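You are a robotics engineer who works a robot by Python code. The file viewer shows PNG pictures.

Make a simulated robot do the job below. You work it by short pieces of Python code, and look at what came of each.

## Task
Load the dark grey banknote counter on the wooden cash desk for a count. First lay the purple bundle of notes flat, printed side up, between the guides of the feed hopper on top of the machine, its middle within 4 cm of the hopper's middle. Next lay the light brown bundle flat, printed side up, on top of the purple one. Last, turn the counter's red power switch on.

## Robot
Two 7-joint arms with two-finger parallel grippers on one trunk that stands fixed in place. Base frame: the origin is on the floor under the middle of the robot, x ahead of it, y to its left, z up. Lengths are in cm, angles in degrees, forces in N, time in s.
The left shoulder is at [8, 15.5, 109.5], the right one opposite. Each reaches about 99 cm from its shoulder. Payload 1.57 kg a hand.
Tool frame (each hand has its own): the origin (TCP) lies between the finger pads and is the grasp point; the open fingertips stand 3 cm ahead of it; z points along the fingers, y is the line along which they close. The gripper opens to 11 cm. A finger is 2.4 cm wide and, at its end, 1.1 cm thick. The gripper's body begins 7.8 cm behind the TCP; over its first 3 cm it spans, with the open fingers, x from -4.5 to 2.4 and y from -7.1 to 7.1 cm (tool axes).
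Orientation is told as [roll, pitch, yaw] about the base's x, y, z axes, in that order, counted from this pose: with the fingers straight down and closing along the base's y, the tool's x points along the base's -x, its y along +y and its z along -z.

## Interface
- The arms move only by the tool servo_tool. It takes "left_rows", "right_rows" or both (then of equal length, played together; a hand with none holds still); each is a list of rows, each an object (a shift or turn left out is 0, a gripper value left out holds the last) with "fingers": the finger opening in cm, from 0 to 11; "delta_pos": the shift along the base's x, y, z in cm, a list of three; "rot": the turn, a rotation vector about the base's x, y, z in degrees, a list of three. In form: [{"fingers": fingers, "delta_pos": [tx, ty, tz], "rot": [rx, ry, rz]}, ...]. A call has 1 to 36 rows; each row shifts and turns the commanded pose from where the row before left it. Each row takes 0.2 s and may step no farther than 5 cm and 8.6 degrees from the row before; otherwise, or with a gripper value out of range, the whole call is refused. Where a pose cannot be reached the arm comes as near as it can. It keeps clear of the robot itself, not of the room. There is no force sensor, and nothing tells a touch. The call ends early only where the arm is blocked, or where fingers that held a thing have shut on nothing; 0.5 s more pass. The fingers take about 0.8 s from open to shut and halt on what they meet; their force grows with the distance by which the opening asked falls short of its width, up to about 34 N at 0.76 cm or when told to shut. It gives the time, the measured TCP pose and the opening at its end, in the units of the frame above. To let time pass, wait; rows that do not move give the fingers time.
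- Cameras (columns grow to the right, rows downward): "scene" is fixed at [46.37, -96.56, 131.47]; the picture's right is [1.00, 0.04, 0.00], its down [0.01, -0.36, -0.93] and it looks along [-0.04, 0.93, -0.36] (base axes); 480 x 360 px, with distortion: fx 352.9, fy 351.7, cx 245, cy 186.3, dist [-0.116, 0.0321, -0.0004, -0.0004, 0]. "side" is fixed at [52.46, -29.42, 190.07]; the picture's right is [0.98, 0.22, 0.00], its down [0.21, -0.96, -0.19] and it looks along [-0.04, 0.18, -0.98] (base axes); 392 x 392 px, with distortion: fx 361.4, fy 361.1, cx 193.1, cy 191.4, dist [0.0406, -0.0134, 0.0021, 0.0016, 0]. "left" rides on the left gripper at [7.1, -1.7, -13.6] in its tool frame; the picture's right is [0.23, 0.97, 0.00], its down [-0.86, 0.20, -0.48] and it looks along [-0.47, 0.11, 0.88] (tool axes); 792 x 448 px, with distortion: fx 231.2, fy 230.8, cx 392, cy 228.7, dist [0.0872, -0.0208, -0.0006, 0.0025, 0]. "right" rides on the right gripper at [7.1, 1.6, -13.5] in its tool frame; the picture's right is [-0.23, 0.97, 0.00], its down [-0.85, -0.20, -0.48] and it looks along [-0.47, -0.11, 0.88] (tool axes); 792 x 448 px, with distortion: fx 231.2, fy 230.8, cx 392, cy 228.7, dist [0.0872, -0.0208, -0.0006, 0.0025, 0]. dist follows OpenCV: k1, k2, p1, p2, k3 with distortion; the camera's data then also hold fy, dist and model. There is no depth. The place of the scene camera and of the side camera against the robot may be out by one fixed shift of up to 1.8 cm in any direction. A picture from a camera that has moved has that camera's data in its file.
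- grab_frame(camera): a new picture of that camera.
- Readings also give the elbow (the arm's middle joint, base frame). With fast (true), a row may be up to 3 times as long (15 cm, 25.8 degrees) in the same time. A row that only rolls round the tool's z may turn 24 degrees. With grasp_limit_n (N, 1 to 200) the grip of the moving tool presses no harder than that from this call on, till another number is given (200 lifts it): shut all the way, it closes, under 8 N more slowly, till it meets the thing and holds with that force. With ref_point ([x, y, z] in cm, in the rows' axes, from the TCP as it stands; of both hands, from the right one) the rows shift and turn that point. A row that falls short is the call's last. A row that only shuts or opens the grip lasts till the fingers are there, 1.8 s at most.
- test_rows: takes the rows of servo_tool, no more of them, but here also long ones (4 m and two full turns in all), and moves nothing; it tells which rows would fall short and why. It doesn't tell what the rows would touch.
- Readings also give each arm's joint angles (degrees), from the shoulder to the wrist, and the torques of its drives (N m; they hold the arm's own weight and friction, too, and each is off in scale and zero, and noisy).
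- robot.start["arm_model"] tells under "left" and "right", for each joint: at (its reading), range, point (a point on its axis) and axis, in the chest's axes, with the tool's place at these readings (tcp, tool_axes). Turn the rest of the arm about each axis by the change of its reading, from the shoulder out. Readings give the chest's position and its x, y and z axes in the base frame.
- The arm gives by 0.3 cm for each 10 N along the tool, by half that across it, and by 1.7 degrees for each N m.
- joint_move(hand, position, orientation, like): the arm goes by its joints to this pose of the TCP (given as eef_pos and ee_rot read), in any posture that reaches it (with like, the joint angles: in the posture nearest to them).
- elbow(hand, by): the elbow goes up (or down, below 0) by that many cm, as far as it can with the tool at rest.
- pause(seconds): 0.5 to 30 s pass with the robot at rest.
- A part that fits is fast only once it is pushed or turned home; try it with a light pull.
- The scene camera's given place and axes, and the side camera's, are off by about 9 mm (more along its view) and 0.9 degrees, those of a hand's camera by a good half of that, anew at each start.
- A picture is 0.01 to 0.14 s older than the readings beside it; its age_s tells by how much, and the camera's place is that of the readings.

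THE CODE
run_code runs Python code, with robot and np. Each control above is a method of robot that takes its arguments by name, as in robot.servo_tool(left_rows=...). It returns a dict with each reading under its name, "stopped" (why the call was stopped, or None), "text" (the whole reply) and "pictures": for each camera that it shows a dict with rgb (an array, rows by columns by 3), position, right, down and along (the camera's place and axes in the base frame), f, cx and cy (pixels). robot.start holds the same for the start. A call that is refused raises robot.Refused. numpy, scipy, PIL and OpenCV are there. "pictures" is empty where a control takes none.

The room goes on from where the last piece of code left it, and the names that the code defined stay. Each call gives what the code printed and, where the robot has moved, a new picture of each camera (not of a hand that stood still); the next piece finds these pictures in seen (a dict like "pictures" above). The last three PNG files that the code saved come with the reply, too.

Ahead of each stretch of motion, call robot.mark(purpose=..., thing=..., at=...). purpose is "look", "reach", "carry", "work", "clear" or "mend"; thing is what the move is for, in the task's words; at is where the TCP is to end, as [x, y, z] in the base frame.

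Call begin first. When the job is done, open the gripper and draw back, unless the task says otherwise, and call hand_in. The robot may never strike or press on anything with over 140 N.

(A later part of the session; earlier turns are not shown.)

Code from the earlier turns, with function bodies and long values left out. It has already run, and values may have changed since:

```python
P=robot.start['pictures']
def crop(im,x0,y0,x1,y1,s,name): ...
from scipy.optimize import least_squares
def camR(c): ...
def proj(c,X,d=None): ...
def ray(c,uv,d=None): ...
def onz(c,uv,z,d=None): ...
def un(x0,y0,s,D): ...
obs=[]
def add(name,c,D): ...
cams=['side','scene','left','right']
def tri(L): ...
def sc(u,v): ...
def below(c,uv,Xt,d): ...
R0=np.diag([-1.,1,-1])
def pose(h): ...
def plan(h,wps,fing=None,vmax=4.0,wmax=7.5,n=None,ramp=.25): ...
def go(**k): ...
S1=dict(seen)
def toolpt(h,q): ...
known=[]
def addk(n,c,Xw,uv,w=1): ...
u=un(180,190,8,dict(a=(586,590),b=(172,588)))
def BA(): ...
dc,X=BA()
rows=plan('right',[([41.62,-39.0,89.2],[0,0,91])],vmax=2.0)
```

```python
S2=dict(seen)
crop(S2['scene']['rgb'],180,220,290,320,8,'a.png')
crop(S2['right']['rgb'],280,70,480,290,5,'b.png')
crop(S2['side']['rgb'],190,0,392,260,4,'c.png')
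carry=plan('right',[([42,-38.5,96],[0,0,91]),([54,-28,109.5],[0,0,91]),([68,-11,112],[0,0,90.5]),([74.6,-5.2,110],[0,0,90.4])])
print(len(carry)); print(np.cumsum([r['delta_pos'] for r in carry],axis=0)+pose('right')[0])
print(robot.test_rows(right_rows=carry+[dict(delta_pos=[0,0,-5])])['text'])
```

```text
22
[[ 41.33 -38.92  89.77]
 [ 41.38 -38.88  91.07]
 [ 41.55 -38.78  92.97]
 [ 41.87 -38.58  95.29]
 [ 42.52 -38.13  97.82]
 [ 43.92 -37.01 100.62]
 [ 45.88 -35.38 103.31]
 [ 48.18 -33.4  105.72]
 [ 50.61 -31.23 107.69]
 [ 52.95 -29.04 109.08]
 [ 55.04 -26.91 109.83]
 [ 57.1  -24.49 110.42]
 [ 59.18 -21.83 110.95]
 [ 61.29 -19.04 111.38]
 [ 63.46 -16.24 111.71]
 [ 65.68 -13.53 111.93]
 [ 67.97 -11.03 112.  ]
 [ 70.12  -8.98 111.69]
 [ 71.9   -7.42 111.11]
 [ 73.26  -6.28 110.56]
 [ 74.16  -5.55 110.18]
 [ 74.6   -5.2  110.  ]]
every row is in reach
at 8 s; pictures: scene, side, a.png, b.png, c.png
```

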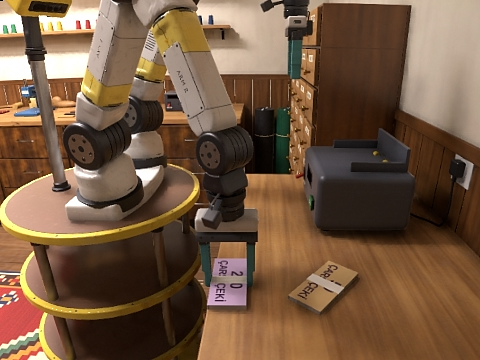

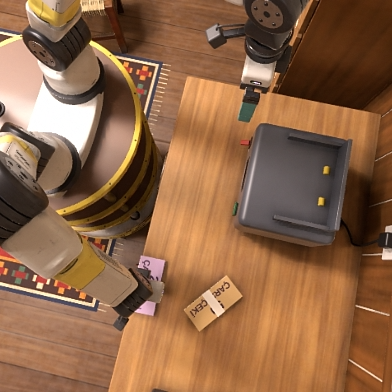

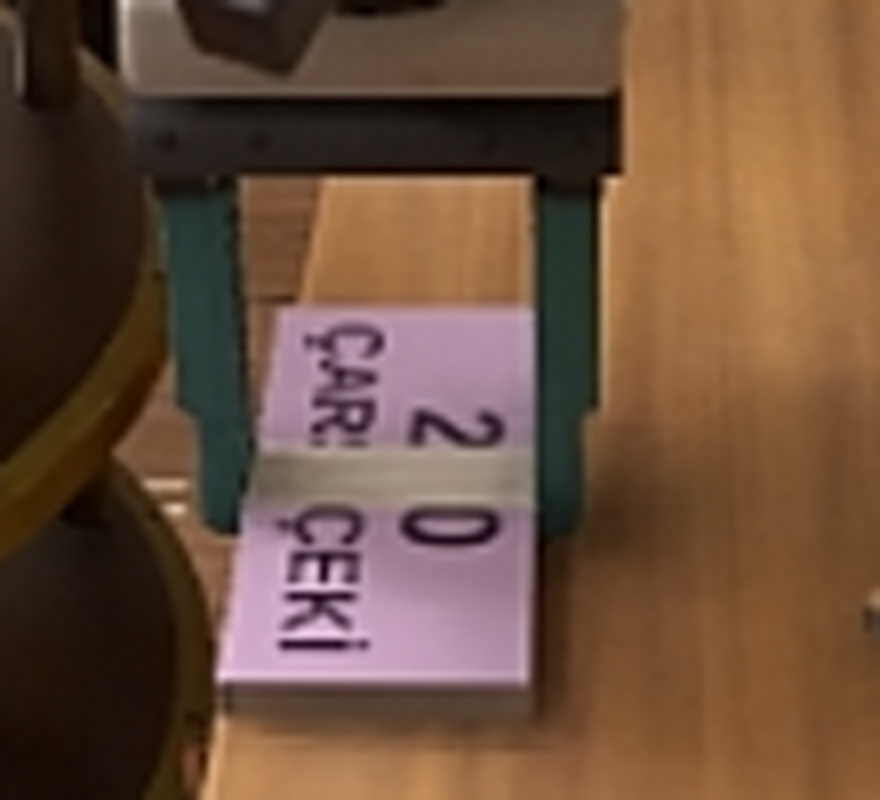

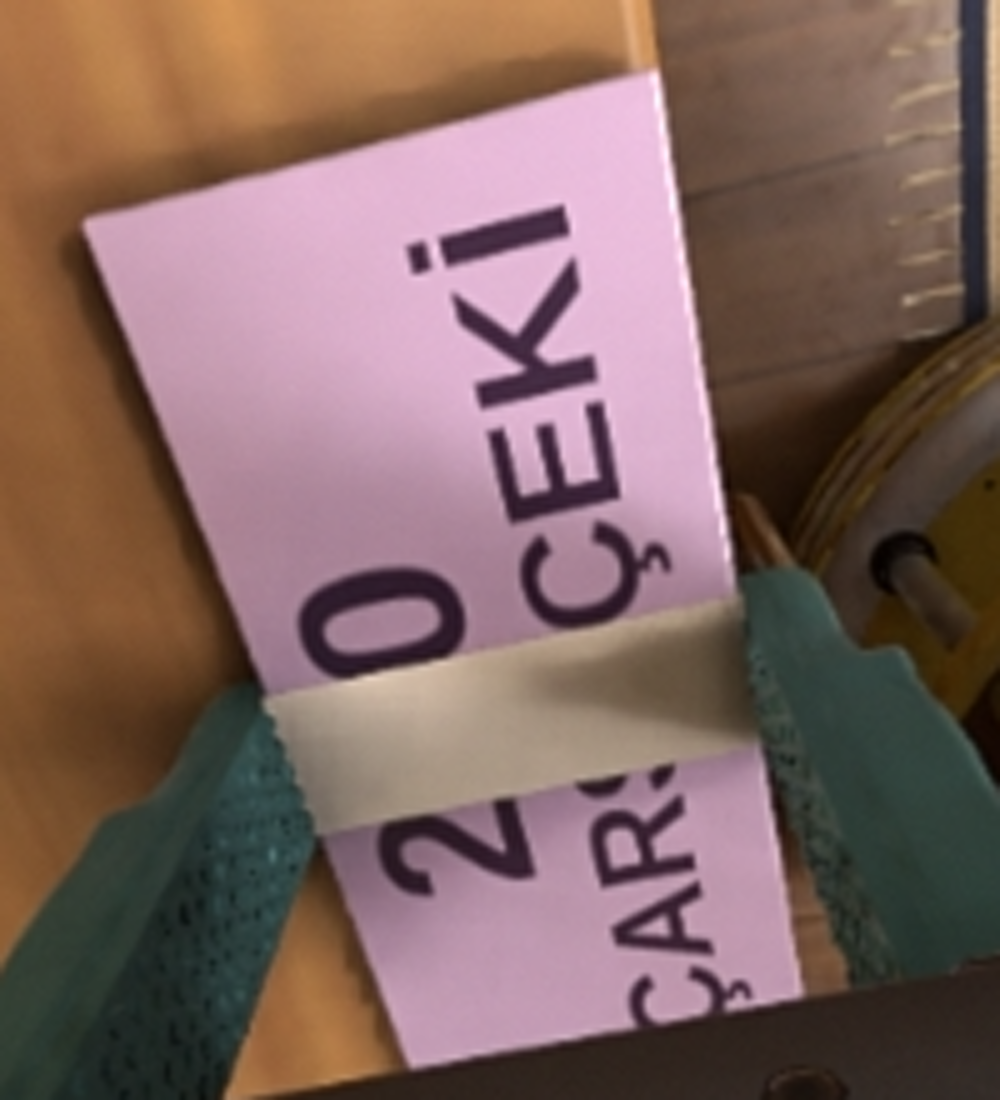

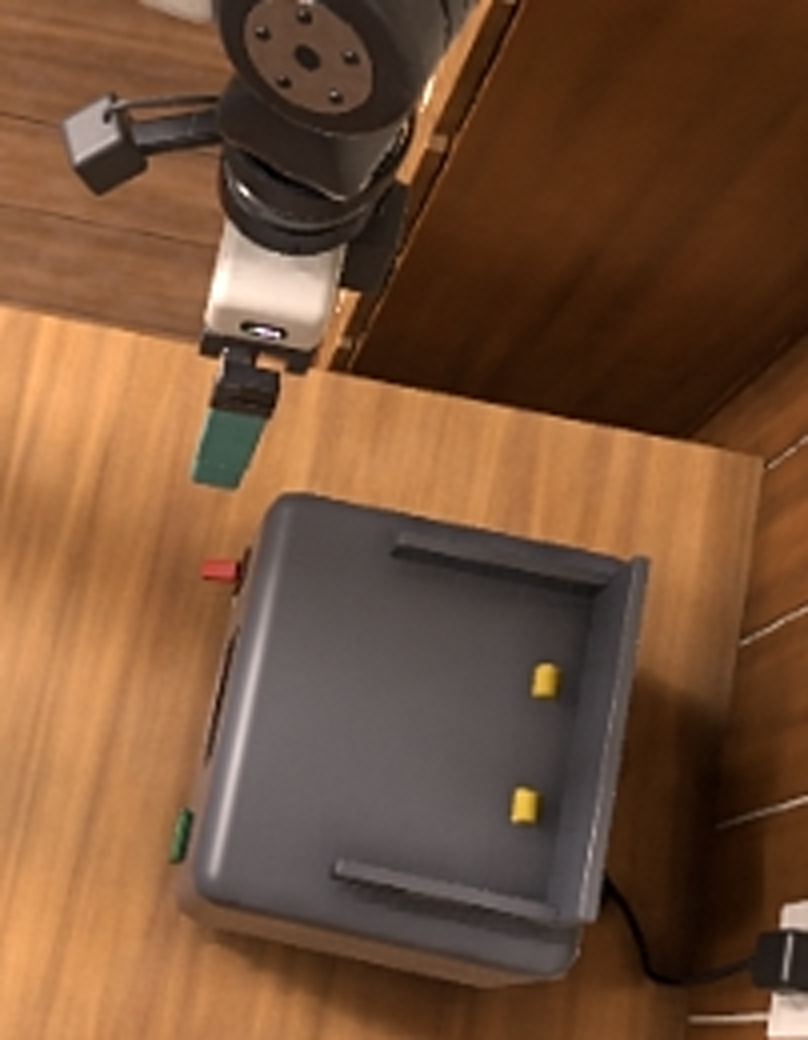

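```python
lrows=plan('left',[([50,5.3,101],[0,-35,0])],n=14)
lrows+= [dict(delta_pos=[0,0,0]) for _ in range(len(carry)-len(lrows))]
t=robot.test_rows(right_rows=carry,left_rows=lrows)['text']; print(t)
if t.startswith('every row'):
    robot.mark(purpose='carry',thing='purple bundle of notes',at=[74.6,-5.2,110])
    r=go(right_rows=carry,left_rows=lrows)
```

```text
every row is in reach
time: 13.4
left_eef_pos: [49.9, 5.24, 101.05]
left_ee_rot: [-0.3, -35.0, 0.0]
left_grip_width: 11.02
left_joint angles: [-32.0, 8.6, -9.3, 142.2, -93.6, 18.8, 108.9]
left_joint torques: [-1.62, -8.33, 2.57, -5.17, -0.26, 0.39, 0.08]
left_elbow: [16.54, 16.98, 147.93]
right_eef_pos: [74.78, -5.2, 109.82]
right_ee_rot: [0.3, -0.1, 90.2]
right_grip_width: 6.97
right_joint angles: [-15.3, 51.0, -9.0, 43.4, -1.9, 87.4, -80.6]
right_joint torques: [-3.52, -26.67, 0.57, -8.53, -0.11, 0.03, -0.03]
right_elbow: [39.92, -10.85, 132.14]
left joints allow a turn about the tool's z of: [280.0, -60.0]
right joints allow a turn about the tool's z of: [270.0, -100.0]
chest position: [8.55, 0.1, 109.53]
chest axes: [[1.0, 0.0, -0.0033], [0.0, 1.0, -0.0001], [0.0033, 0.0001, 1.0]]
at 13 s; pictures: scene, right, left, side
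```

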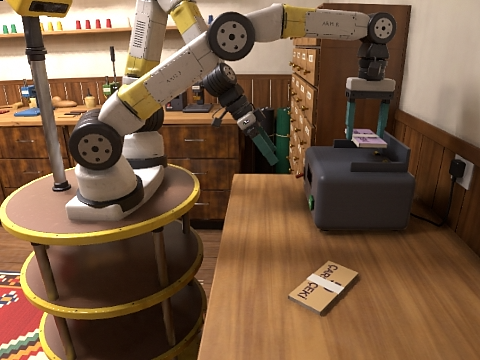

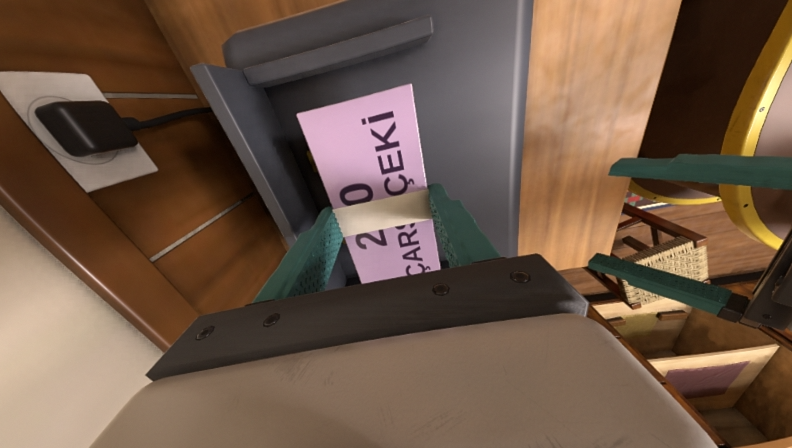

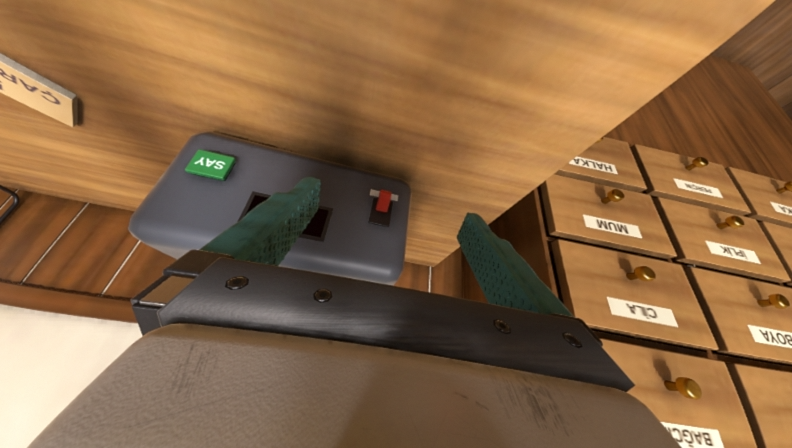

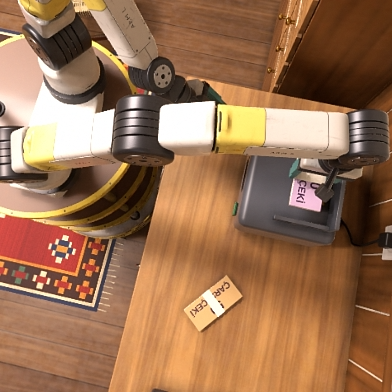

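```python
S3=dict(seen)
crop(S3['right']['rgb'],180,0,460,200,5,'a.png')
crop(S3['scene']['rgb'],320,90,430,190,10,'b.png')
crop(S3['left']['rgb'],350,170,420,240,12,'c.png')
for k in ['GR','BR','R2']: print(k,proj(S3['right'],X[k],dc['right']))
print(proj(S3['left'],X['S'],dc['left']))
```

```text
GR [[430.37  20.37]]
BR [[189.65  63.35]]
R2 [[318.12 158.74]]
[[383.7  196.06]]
at 13 s; pictures: a.png, b.png, c.png
```

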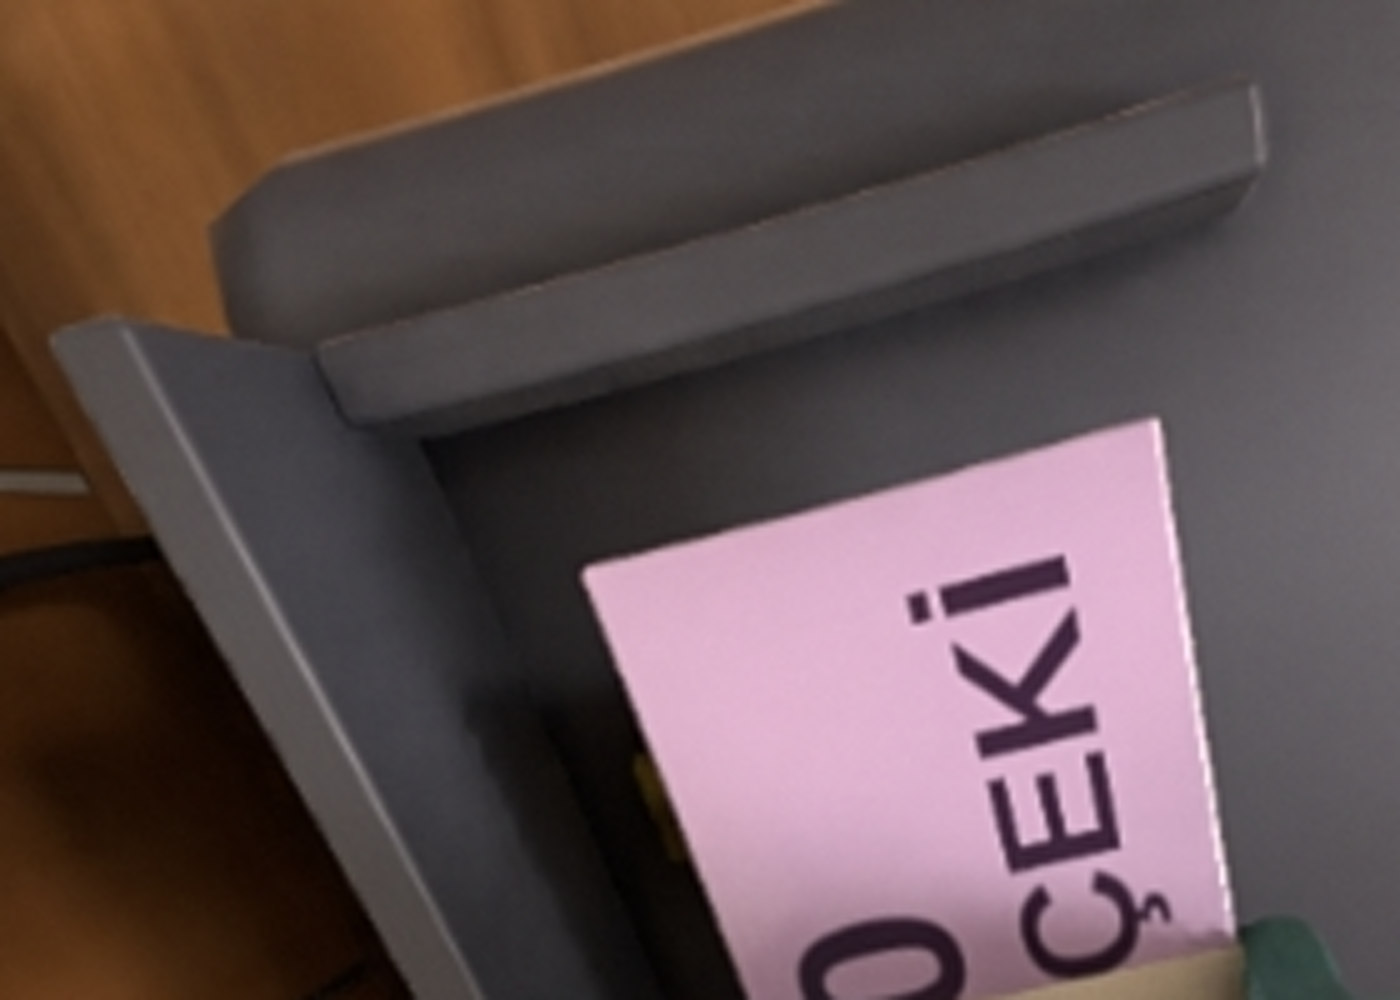

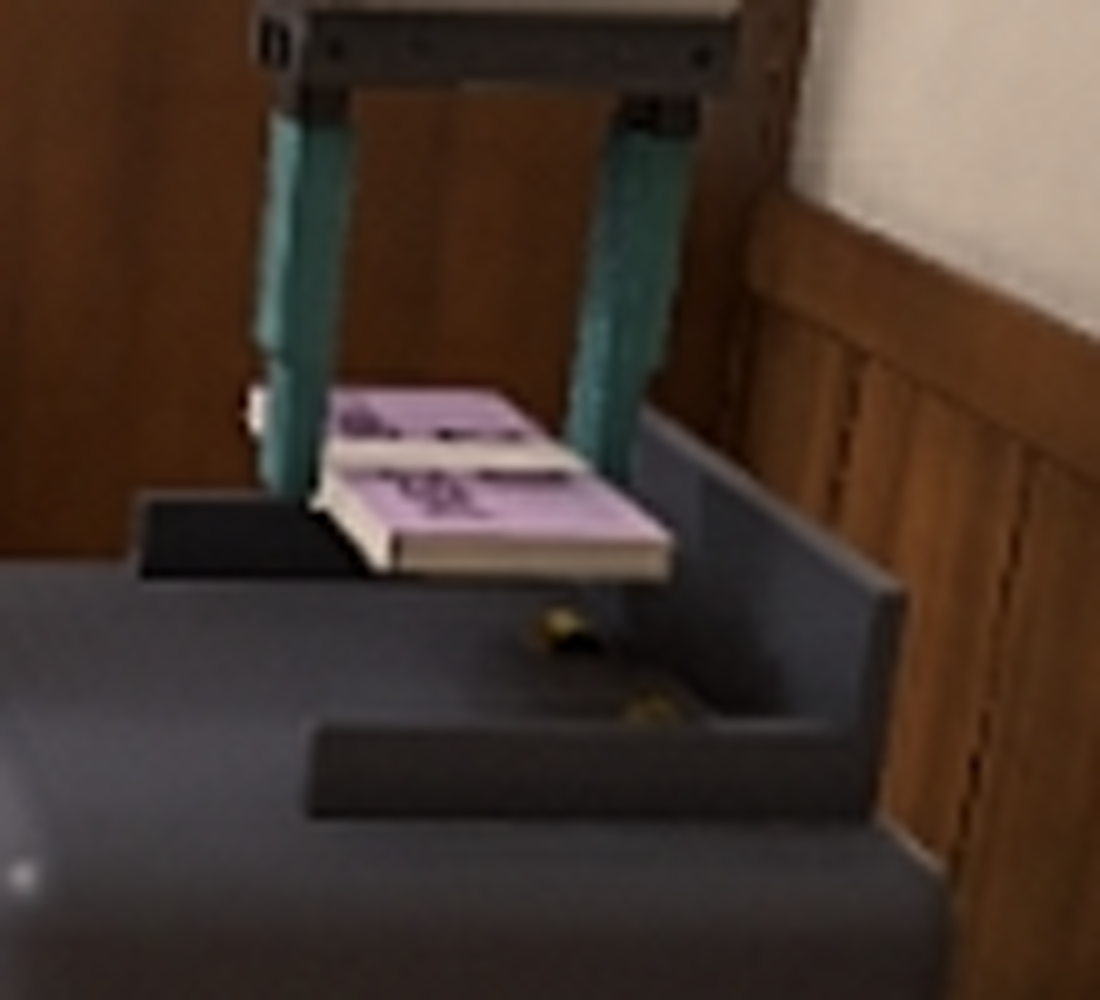

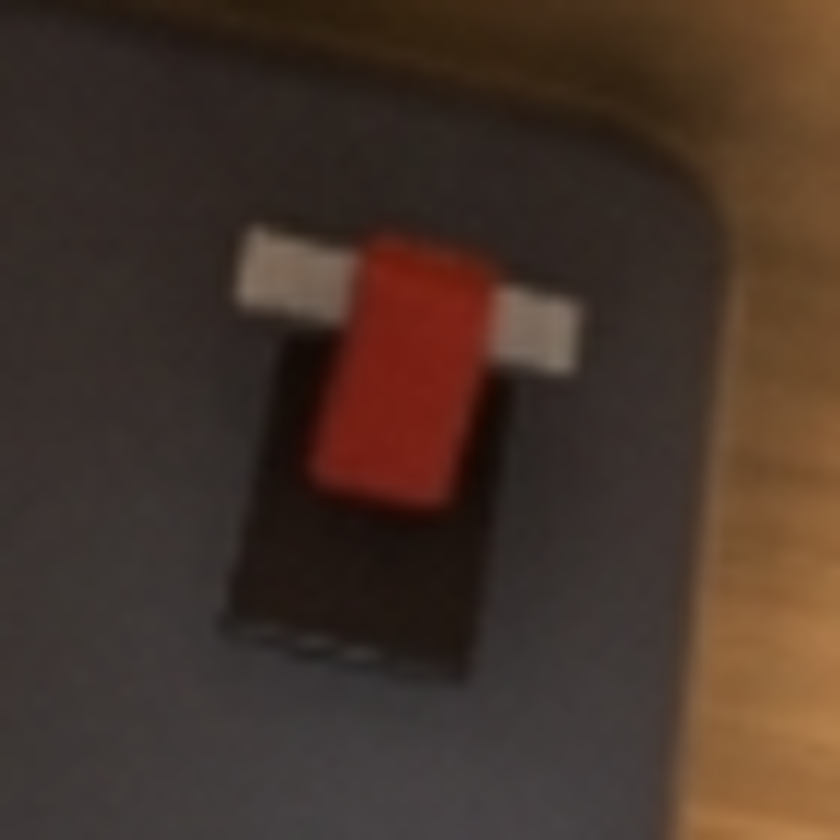

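```python
uR=un(180,0,5,dict(c=(582,572),d=(1160,417),g=(1256,82),g2=(318,348),b=(122,316),gi=(1266,163),fi=(424,440)))
uS=un(320,90,10,dict(c=(672,541),d=(394,532),cb=(668,580),db=(392,571),g=(313,727),g2=(855,735),gb=(308,815),gb2=(868,822),b=(875,596)))
T={k:tri([ray(S3['right'],uR[k],dc['right']),ray(S3['scene'],uS[k],dc['scene'])]) for k in ['c','d','g','g2','b']}
for k in T: print(k,T[k],proj(S3['scene'],T[k],dc['scene'])[0]-uS[k])
for a,b in [('cb','c'),('db','d'),('gb','g'),('gb2','g2')]:
    o,v=ray(S3['scene'],uS[a],dc['scene']); print(a,o+v*(T[b][1]-o[1])/v[1])
print(onz(S3['right'],uR['gi'],T['g'][2],dc['right']),onz(S3['right'],uR['fi'],101.5,dc['right']))
```

```text
c [ 78.29 -12.61 107.74] [-0.37  0.09]
d [ 71.34 -12.65 107.94] [-0.59 -0.1 ]
g [ 69.12 -15.75 103.94] [-0.07 -0.01]
g2 [ 82.07 -15.87 103.83] [-0.88  0.3 ]
b [ 82.17 -15.84 107.32] [-0.28  0.13]
cb [ 78.41 -12.61 106.78]
db [ 71.54 -12.65 106.94]
gb [ 69.25 -15.75 101.71]
gb2 [ 82.95 -15.87 101.7 ]
[ 69.08 -14.98 103.94] [ 81.99 -14.88 101.5 ]
at 13 s; pictures: none, as the robot has not moved
```

```python
robot.mark(purpose='carry',thing='purple bundle of notes',at=[74.8,-5.1,104.55])
r=go(right_rows=plan('right',[([74.8,-5.1,104.55],[0,0,90.1])],vmax=1.6))
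```

```text
time: 14.9
left_eef_pos: [49.9, 5.25, 101.03]
left_ee_rot: [-0.3, -35.0, 0.0]
left_grip_width: 11.02
left_joint angles: [-32.0, 8.6, -9.3, 142.2, -93.6, 18.8, 108.9]
left_joint torques: [-1.8, -8.96, 2.32, -5.31, -0.19, 0.39, 0.1]
left_elbow: [16.54, 16.98, 147.93]
right_eef_pos: [74.83, -5.17, 104.71]
right_ee_rot: [-0.1, -0.1, 90.2]
right_grip_width: 6.97
right_joint angles: [-15.0, 51.0, -8.7, 52.1, -2.3, 78.5, -80.3]
right_joint torques: [-4.09, -26.61, 0.43, -8.56, -0.23, 0.02, 0.03]
right_elbow: [39.86, -10.93, 132.09]
right joints allow a turn about the tool's z of: [270.0, -100.0]
chest position: [8.55, 0.1, 109.53]
chest axes: [[1.0, 0.0, -0.0034], [0.0, 1.0, -0.0001], [0.0034, 0.0001, 1.0]]
at 15 s; pictures: scene, right, side
```

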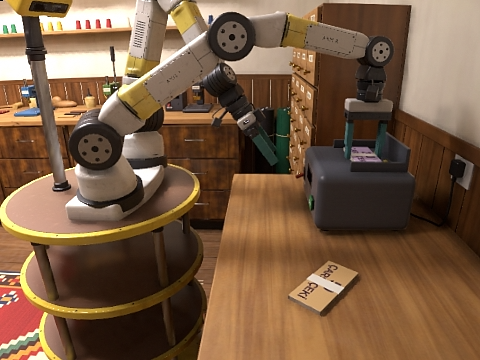

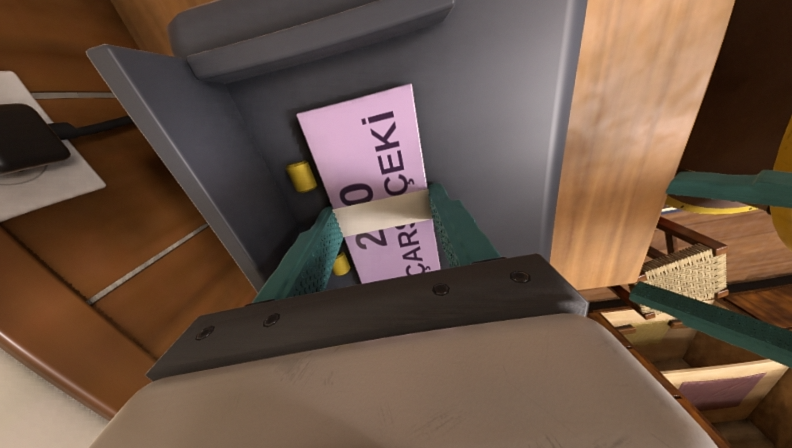

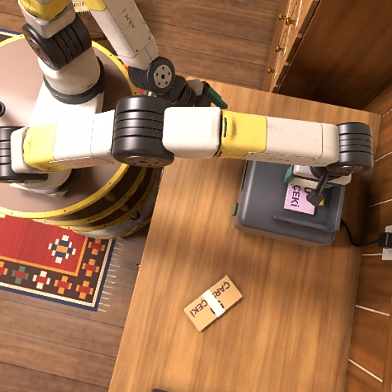

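```python
S4=dict(seen)
crop(S4['scene']['rgb'],320,90,430,190,10,'b.png')
crop(S4['right']['rgb'],220,0,500,290,4,'a.png')
```

```text
at 15 s; pictures: b.png, a.png
```

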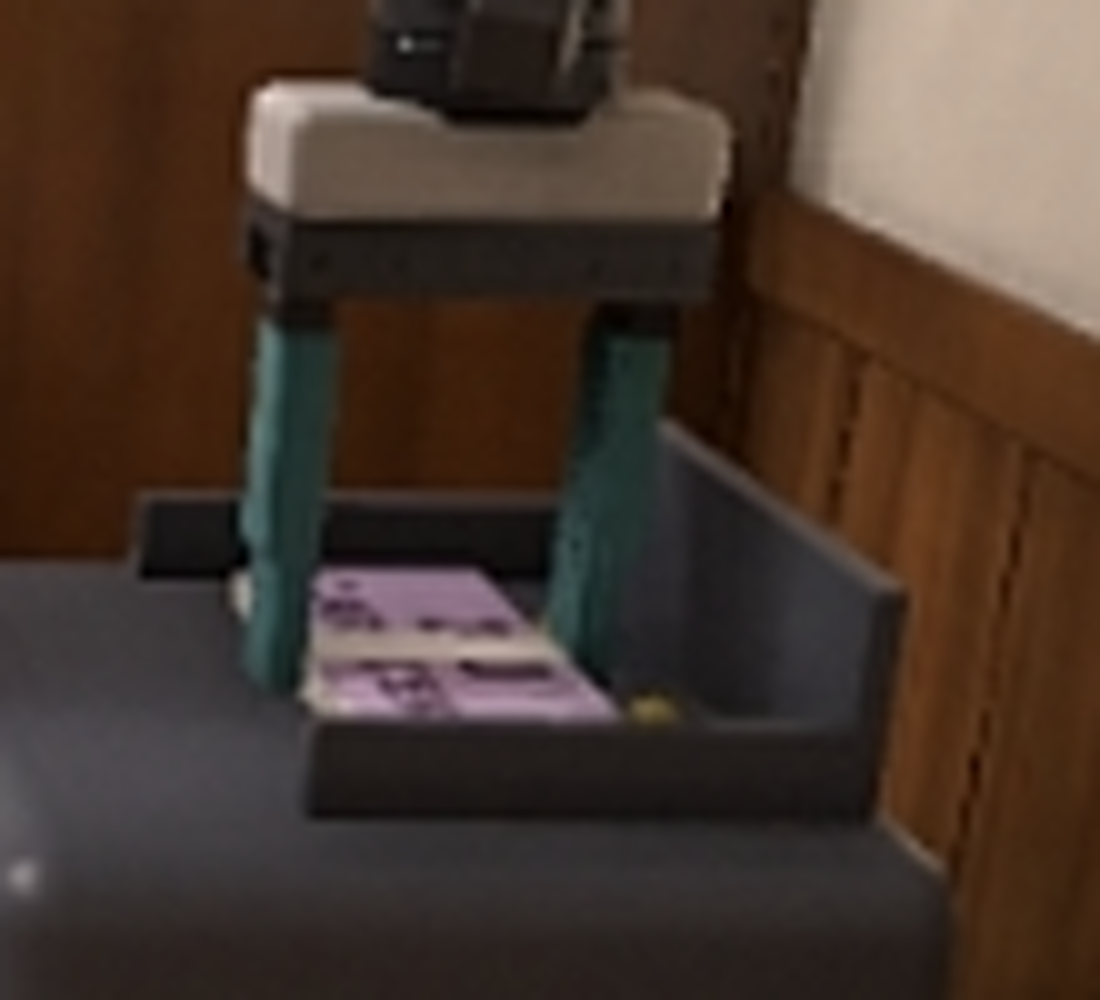

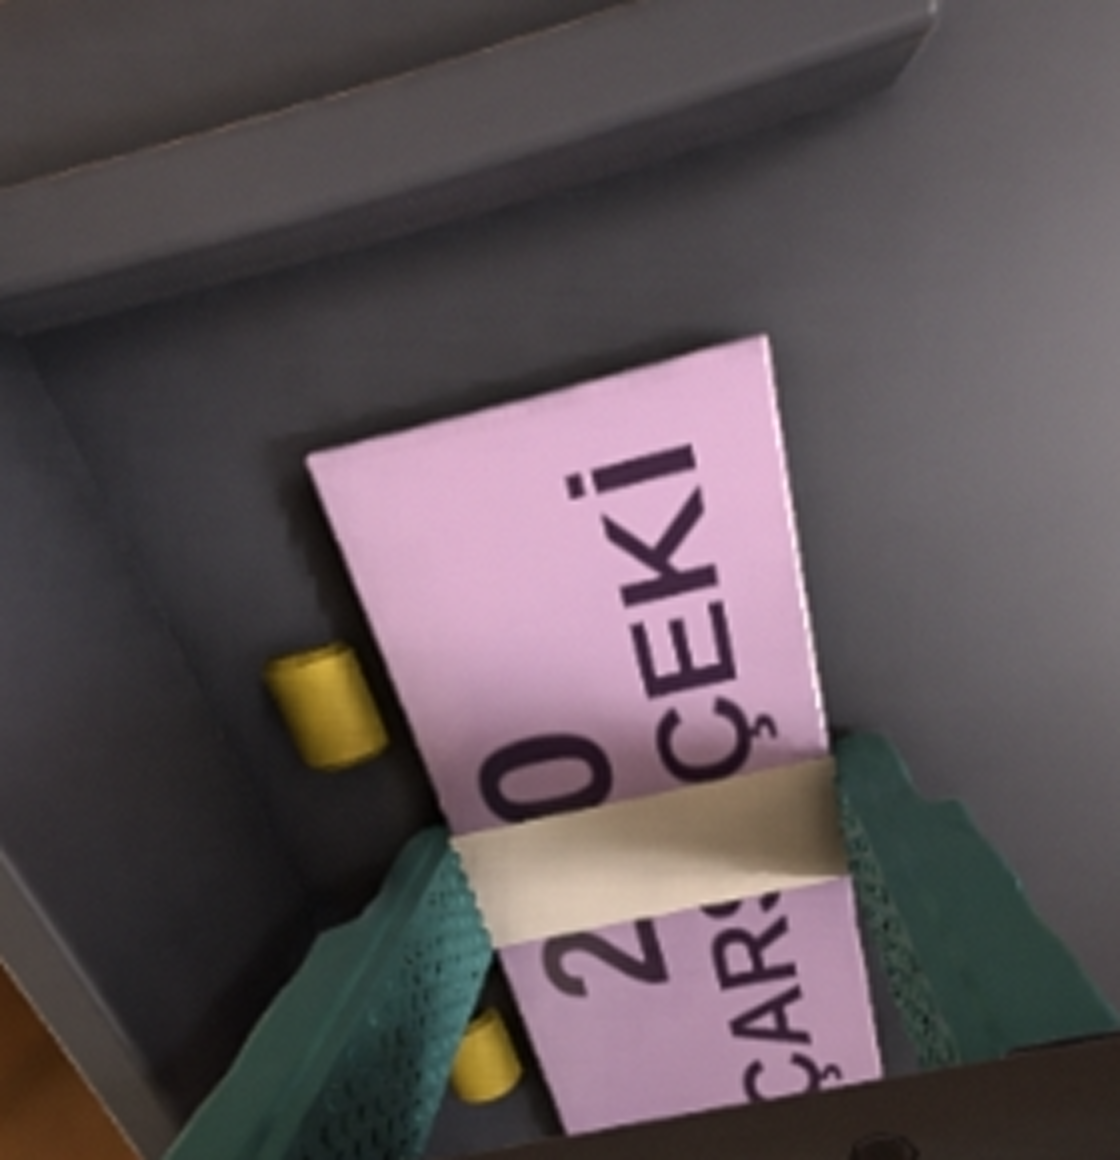

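```python
robot.mark(purpose='clear',thing='purple bundle of notes',at=[74.6,-5.4,110])
r=go(right_rows=[dict(fingers=8.7)]+plan('right',[([74.6,-5.4,110],[0,0,90])],vmax=2.5))
S5=r['pictures']
if r['stopped'] is None:
    robot.mark(purpose='reach',thing='light brown bundle of notes',at=[60.2,-39.6,93.5])
    r=go(right_rows=plan('right',[([69,-20,111],[0,0,74]),([61.5,-36.5,103],[0,0,54]),([60.2,-39.6,93.5],[0,0,50.3])],fing=9.2))
```

```text
time: 16.3
left_eef_pos: [49.9, 5.25, 101.03]
left_ee_rot: [-0.3, -35.0, 0.0]
left_grip_width: 11.02
left_joint angles: [-32.0, 8.6, -9.3, 142.2, -93.6, 18.8, 108.9]
left_joint torques: [-1.69, -8.82, 2.37, -5.91, -0.28, 0.42, 0.09]
left_elbow: [16.54, 16.98, 147.93]
right_eef_pos: [74.55, -5.3, 109.96]
right_ee_rot: [-0.1, 0.2, 89.8]
right_grip_width: 8.76
right_joint angles: [-15.3, 50.3, -8.6, 44.7, -2.7, 86.6, -79.9]
right_joint torques: [-3.24, -25.99, 0.8, -8.28, -0.09, 0.03, -0.02]
right_elbow: [39.56, -10.82, 132.61]
right joints allow a turn about the tool's z of: [270.0, -100.0]
chest position: [8.54, 0.11, 109.53]
chest axes: [[1.0, 0.0, -0.0033], [0.0, 1.0, -0.0002], [0.0033, 0.0002, 1.0]]
time: 20.7
left_eef_pos: [49.87, 5.16, 101.04]
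left_ee_rot: [-0.2, -35.0, 0.0]
left_grip_width: 11.02
left_joint angles: [-32.0, 8.6, -9.3, 142.1, -93.6, 18.7, 108.9]
left_joint torques: [-1.63, -8.76, 2.67, -5.73, -0.24, 0.4, 0.15]
left_elbow: [16.48, 17.24, 147.92]
right_eef_pos: [60.2, -39.64, 93.52]
right_ee_rot: [0.3, 0.1, 50.7]
right_grip_width: 9.14
right_joint angles: [9.6, 37.6, -20.6, 89.7, 5.4, 50.8, -79.7]
right_joint torques: [-3.07, -21.42, -0.49, -7.48, -0.13, 0.18, 0.06]
right_elbow: [34.24, -25.86, 137.04]
right joints allow a turn about the tool's z of: [290.0, -130.0]
chest position: [8.36, -0.04, 109.54]
chest axes: [[1.0, 0.0, -0.003], [0.0, 1.0, 0.0007], [0.003, -0.0007, 1.0]]
at 21 s; pictures: scene, right, side
```

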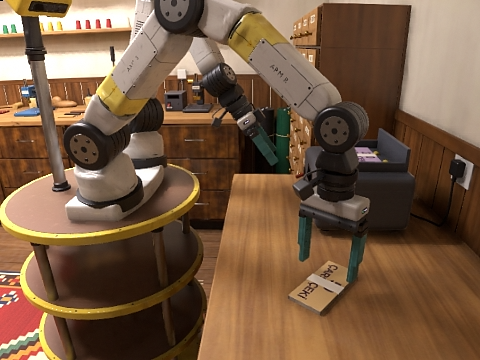

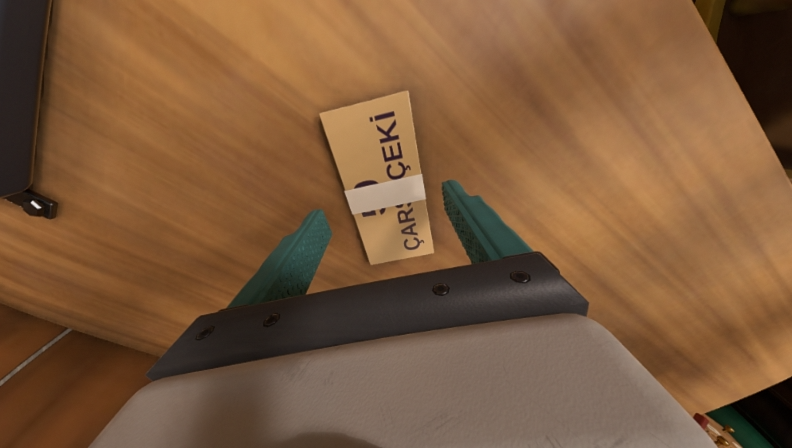

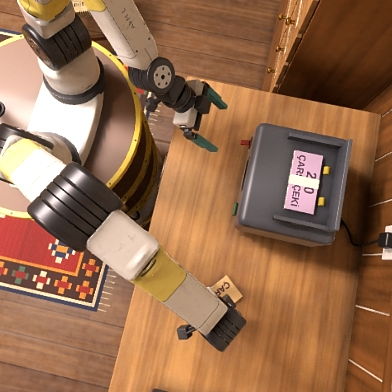

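```python
S6=dict(seen)
crop(S6['right']['rgb'],300,80,480,275,6,'a.png')
crop(S6['side']['rgb'],225,110,365,255,7,'b.png')
for k in 'EFGH': print(k,proj(S6['right'],X[k],dc['right']))
Q=np.array([onz(S6['right'],uv,86.85,dc['right']) for uv in [(408,90.5),(433.5,252.5),(370.5,264.5),(319.5,114)]])
print(Q,Q.mean(0),np.linalg.norm(Q-np.roll(Q,1,0),axis=1))
```

```text
E [[407.99  87.05]]
F [[433.95 251.91]]
G [[370.   263.39]]
H [[318.05 110.37]]
[[ 52.96 -42.98  86.85]
 [ 62.44 -31.57  86.85]
 [ 67.74 -35.94  86.85]
 [ 58.29 -47.35  86.85]] [ 60.36 -39.46  86.85] [ 6.89 14.83  6.87 14.81]
at 21 s; pictures: a.png, b.png
```

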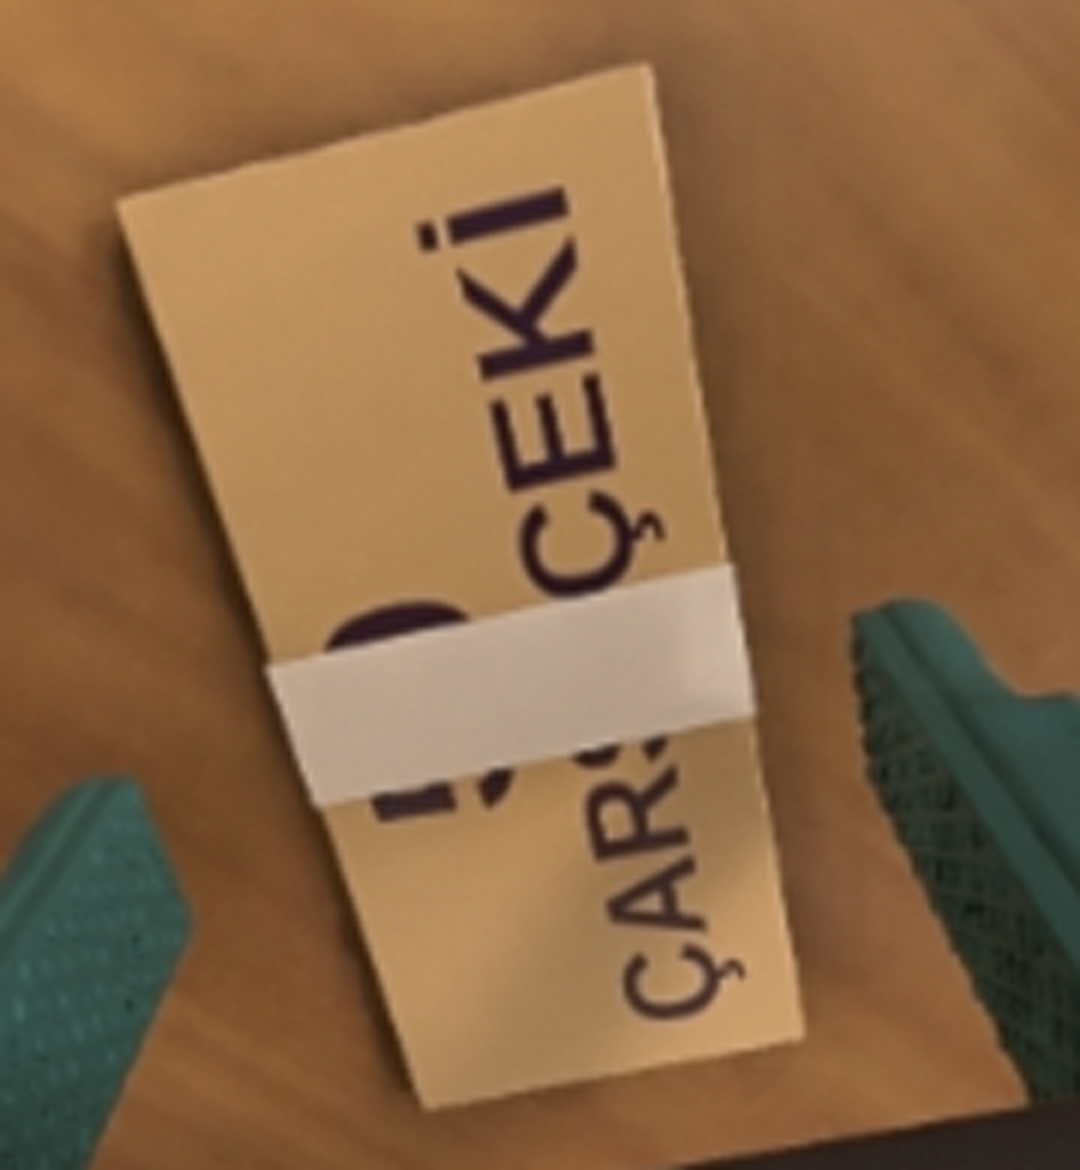

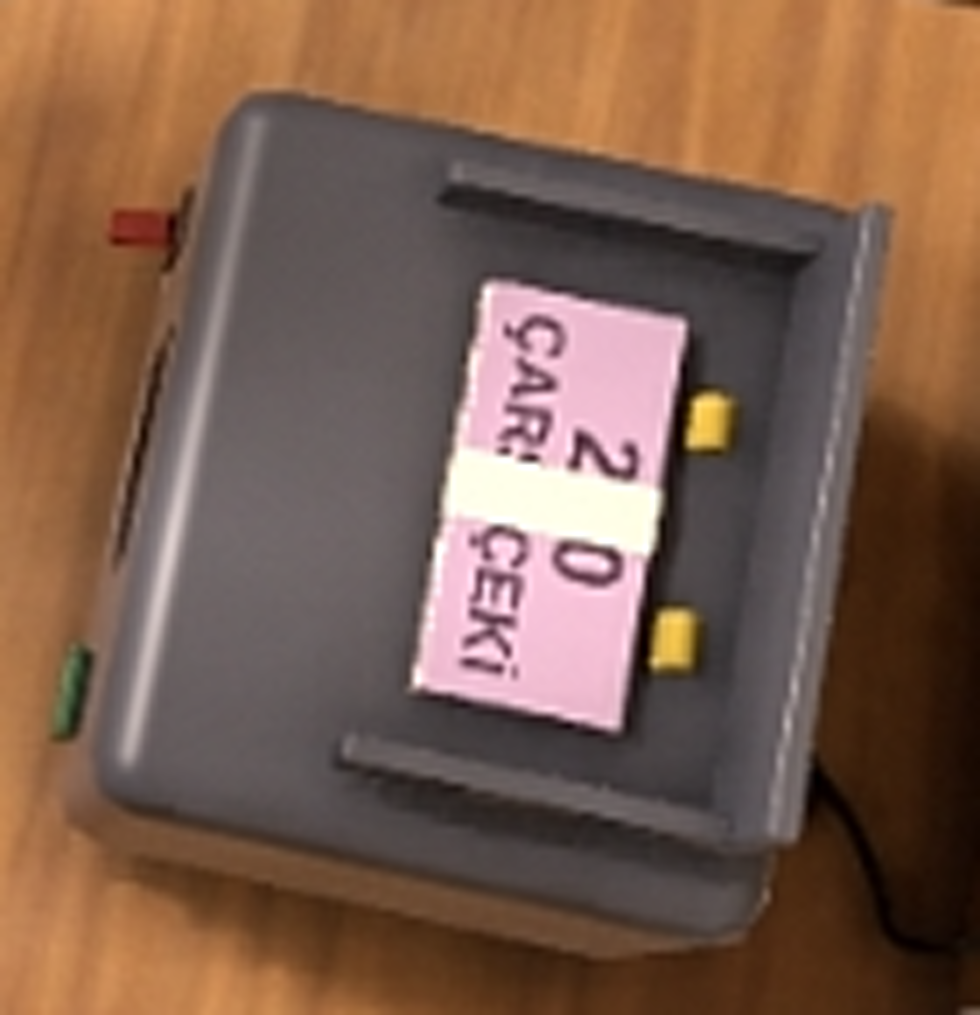

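```python
robot.mark(purpose='reach',thing='light brown bundle of notes',at=[60.35,-39.47,89.05])
rows=plan('right',[([60.35,-39.47,89.05],[0,0,50.4])],vmax=1.6)
rows.append(dict(fingers=0))
r=go(right_rows=rows,grasp_limit_n=18)
print(r['pictures'].keys())
g=robot.grab_frame(camera='right')['pictures']['right']; crop(g['rgb'],280,70,480,290,5,'b.png')
g2=robot.grab_frame(camera='scene')['pictures']['scene']; crop(g2['rgb'],275,220,385,325,8,'a.png')
```

```text
time: 23.4
left_eef_pos: [49.87, 5.16, 101.04]
left_ee_rot: [-0.2, -35.0, 0.0]
left_grip_width: 11.02
left_joint angles: [-32.0, 8.6, -9.3, 142.1, -93.6, 18.7, 108.9]
left_joint torques: [-1.66, -9.06, 2.5, -6.43, -0.31, 0.47, 0.1]
left_elbow: [16.48, 17.24, 147.92]
right_eef_pos: [60.36, -39.39, 89.12]
right_ee_rot: [-0.3, 0.0, 50.1]
right_grip_width: 6.95
right_joint angles: [10.8, 41.0, -19.3, 91.3, 6.2, 45.1, -79.6]
right_joint torques: [-2.34, -22.16, -0.43, -6.81, -0.1, -0.01, -0.03]
right_elbow: [35.76, -26.36, 135.25]
right joints allow a turn about the tool's z of: [290.0, -140.0]
chest position: [8.36, -0.03, 109.54]
chest axes: [[1.0, 0.0, -0.003], [0.0, 1.0, 0.0007], [0.003, -0.0007, 1.0]]
dict_keys([])
at 23 s; pictures: scene, right, side, b.png, a.png
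```

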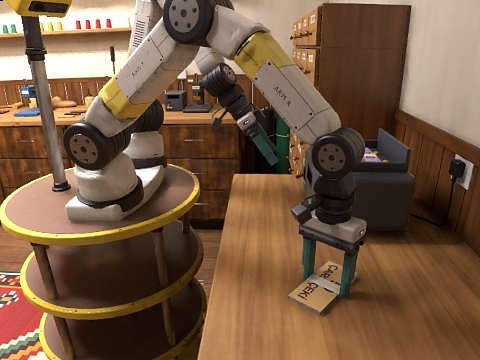

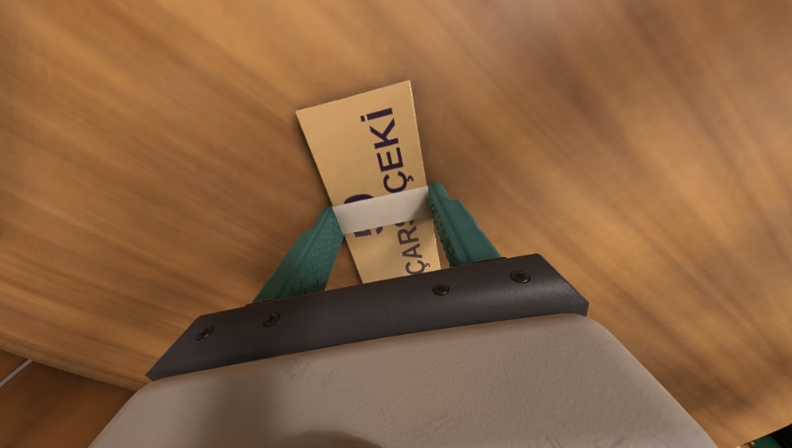

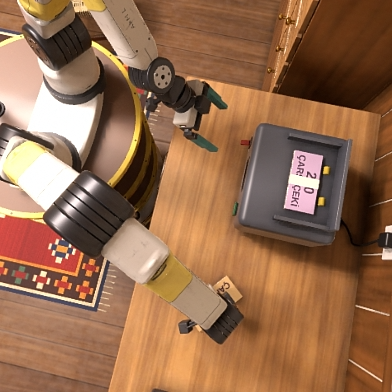

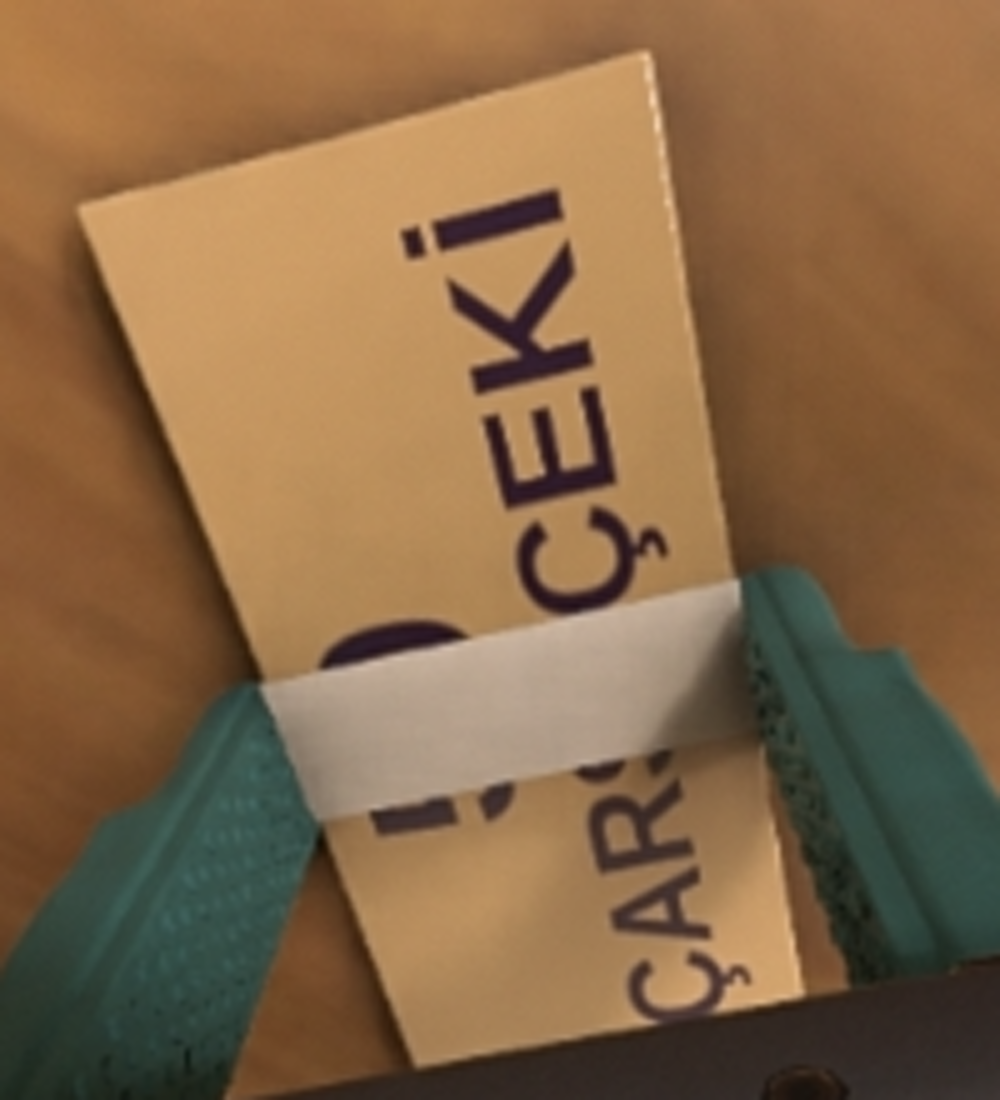

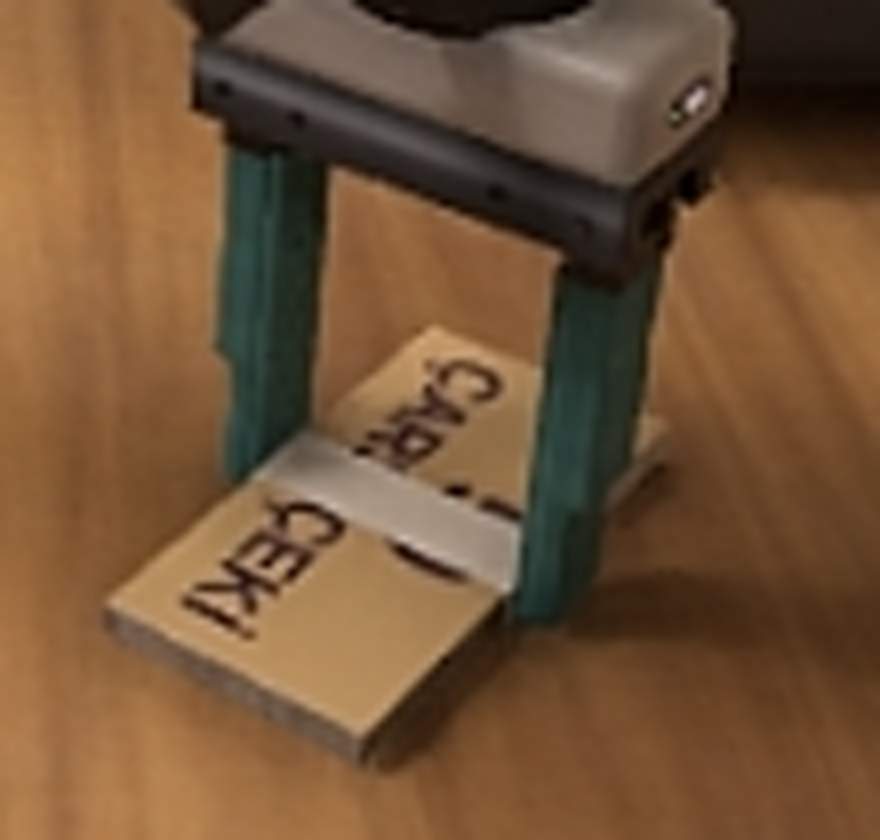

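```python
carry=plan('right',[([60.7,-39.2,97],[0,0,53]),([65.5,-29,109.5],[0,0,72]),([72,-12,111.5],[0,0,87]),([74.7,-5.1,109],[0,0,90.2])])
robot.mark(purpose='carry',thing='light brown bundle of notes',at=[74.7,-5.1,109])
r=go(right_rows=carry)
g=robot.grab_frame(camera='right')['pictures']['right']; crop(g['rgb'],280,70,480,290,5,'b.png')
g2=robot.grab_frame(camera='scene')['pictures']['scene']; crop(g2['rgb'],320,90,430,190,10,'a.png')
```

```text
time: 27.7
left_eef_pos: [49.85, 5.37, 101.04]
left_ee_rot: [-0.3, -35.0, 0.1]
left_grip_width: 11.02
left_joint angles: [-32.0, 8.6, -9.3, 142.2, -93.6, 18.8, 108.9]
left_joint torques: [-1.65, -8.91, 2.72, -5.24, -0.26, 0.41, 0.1]
left_elbow: [16.67, 16.98, 148.09]
right_eef_pos: [74.69, -5.04, 108.98]
right_ee_rot: [-0.1, -0.3, 90.2]
right_grip_width: 6.95
right_joint angles: [-15.2, 50.6, -8.6, 45.8, -2.1, 85.2, -80.3]
right_joint torques: [-3.43, -26.51, 0.72, -8.4, -0.08, -0.01, -0.02]
right_elbow: [39.59, -11.32, 132.61]
right joints allow a turn about the tool's z of: [270.0, -100.0]
chest position: [8.39, -0.08, 109.34]
chest axes: [[1.0, 0.0, -0.0034], [0.0, 1.0, -0.0001], [0.0034, 0.0001, 1.0]]
at 28 s; pictures: scene, right, side, b.png, a.png
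```

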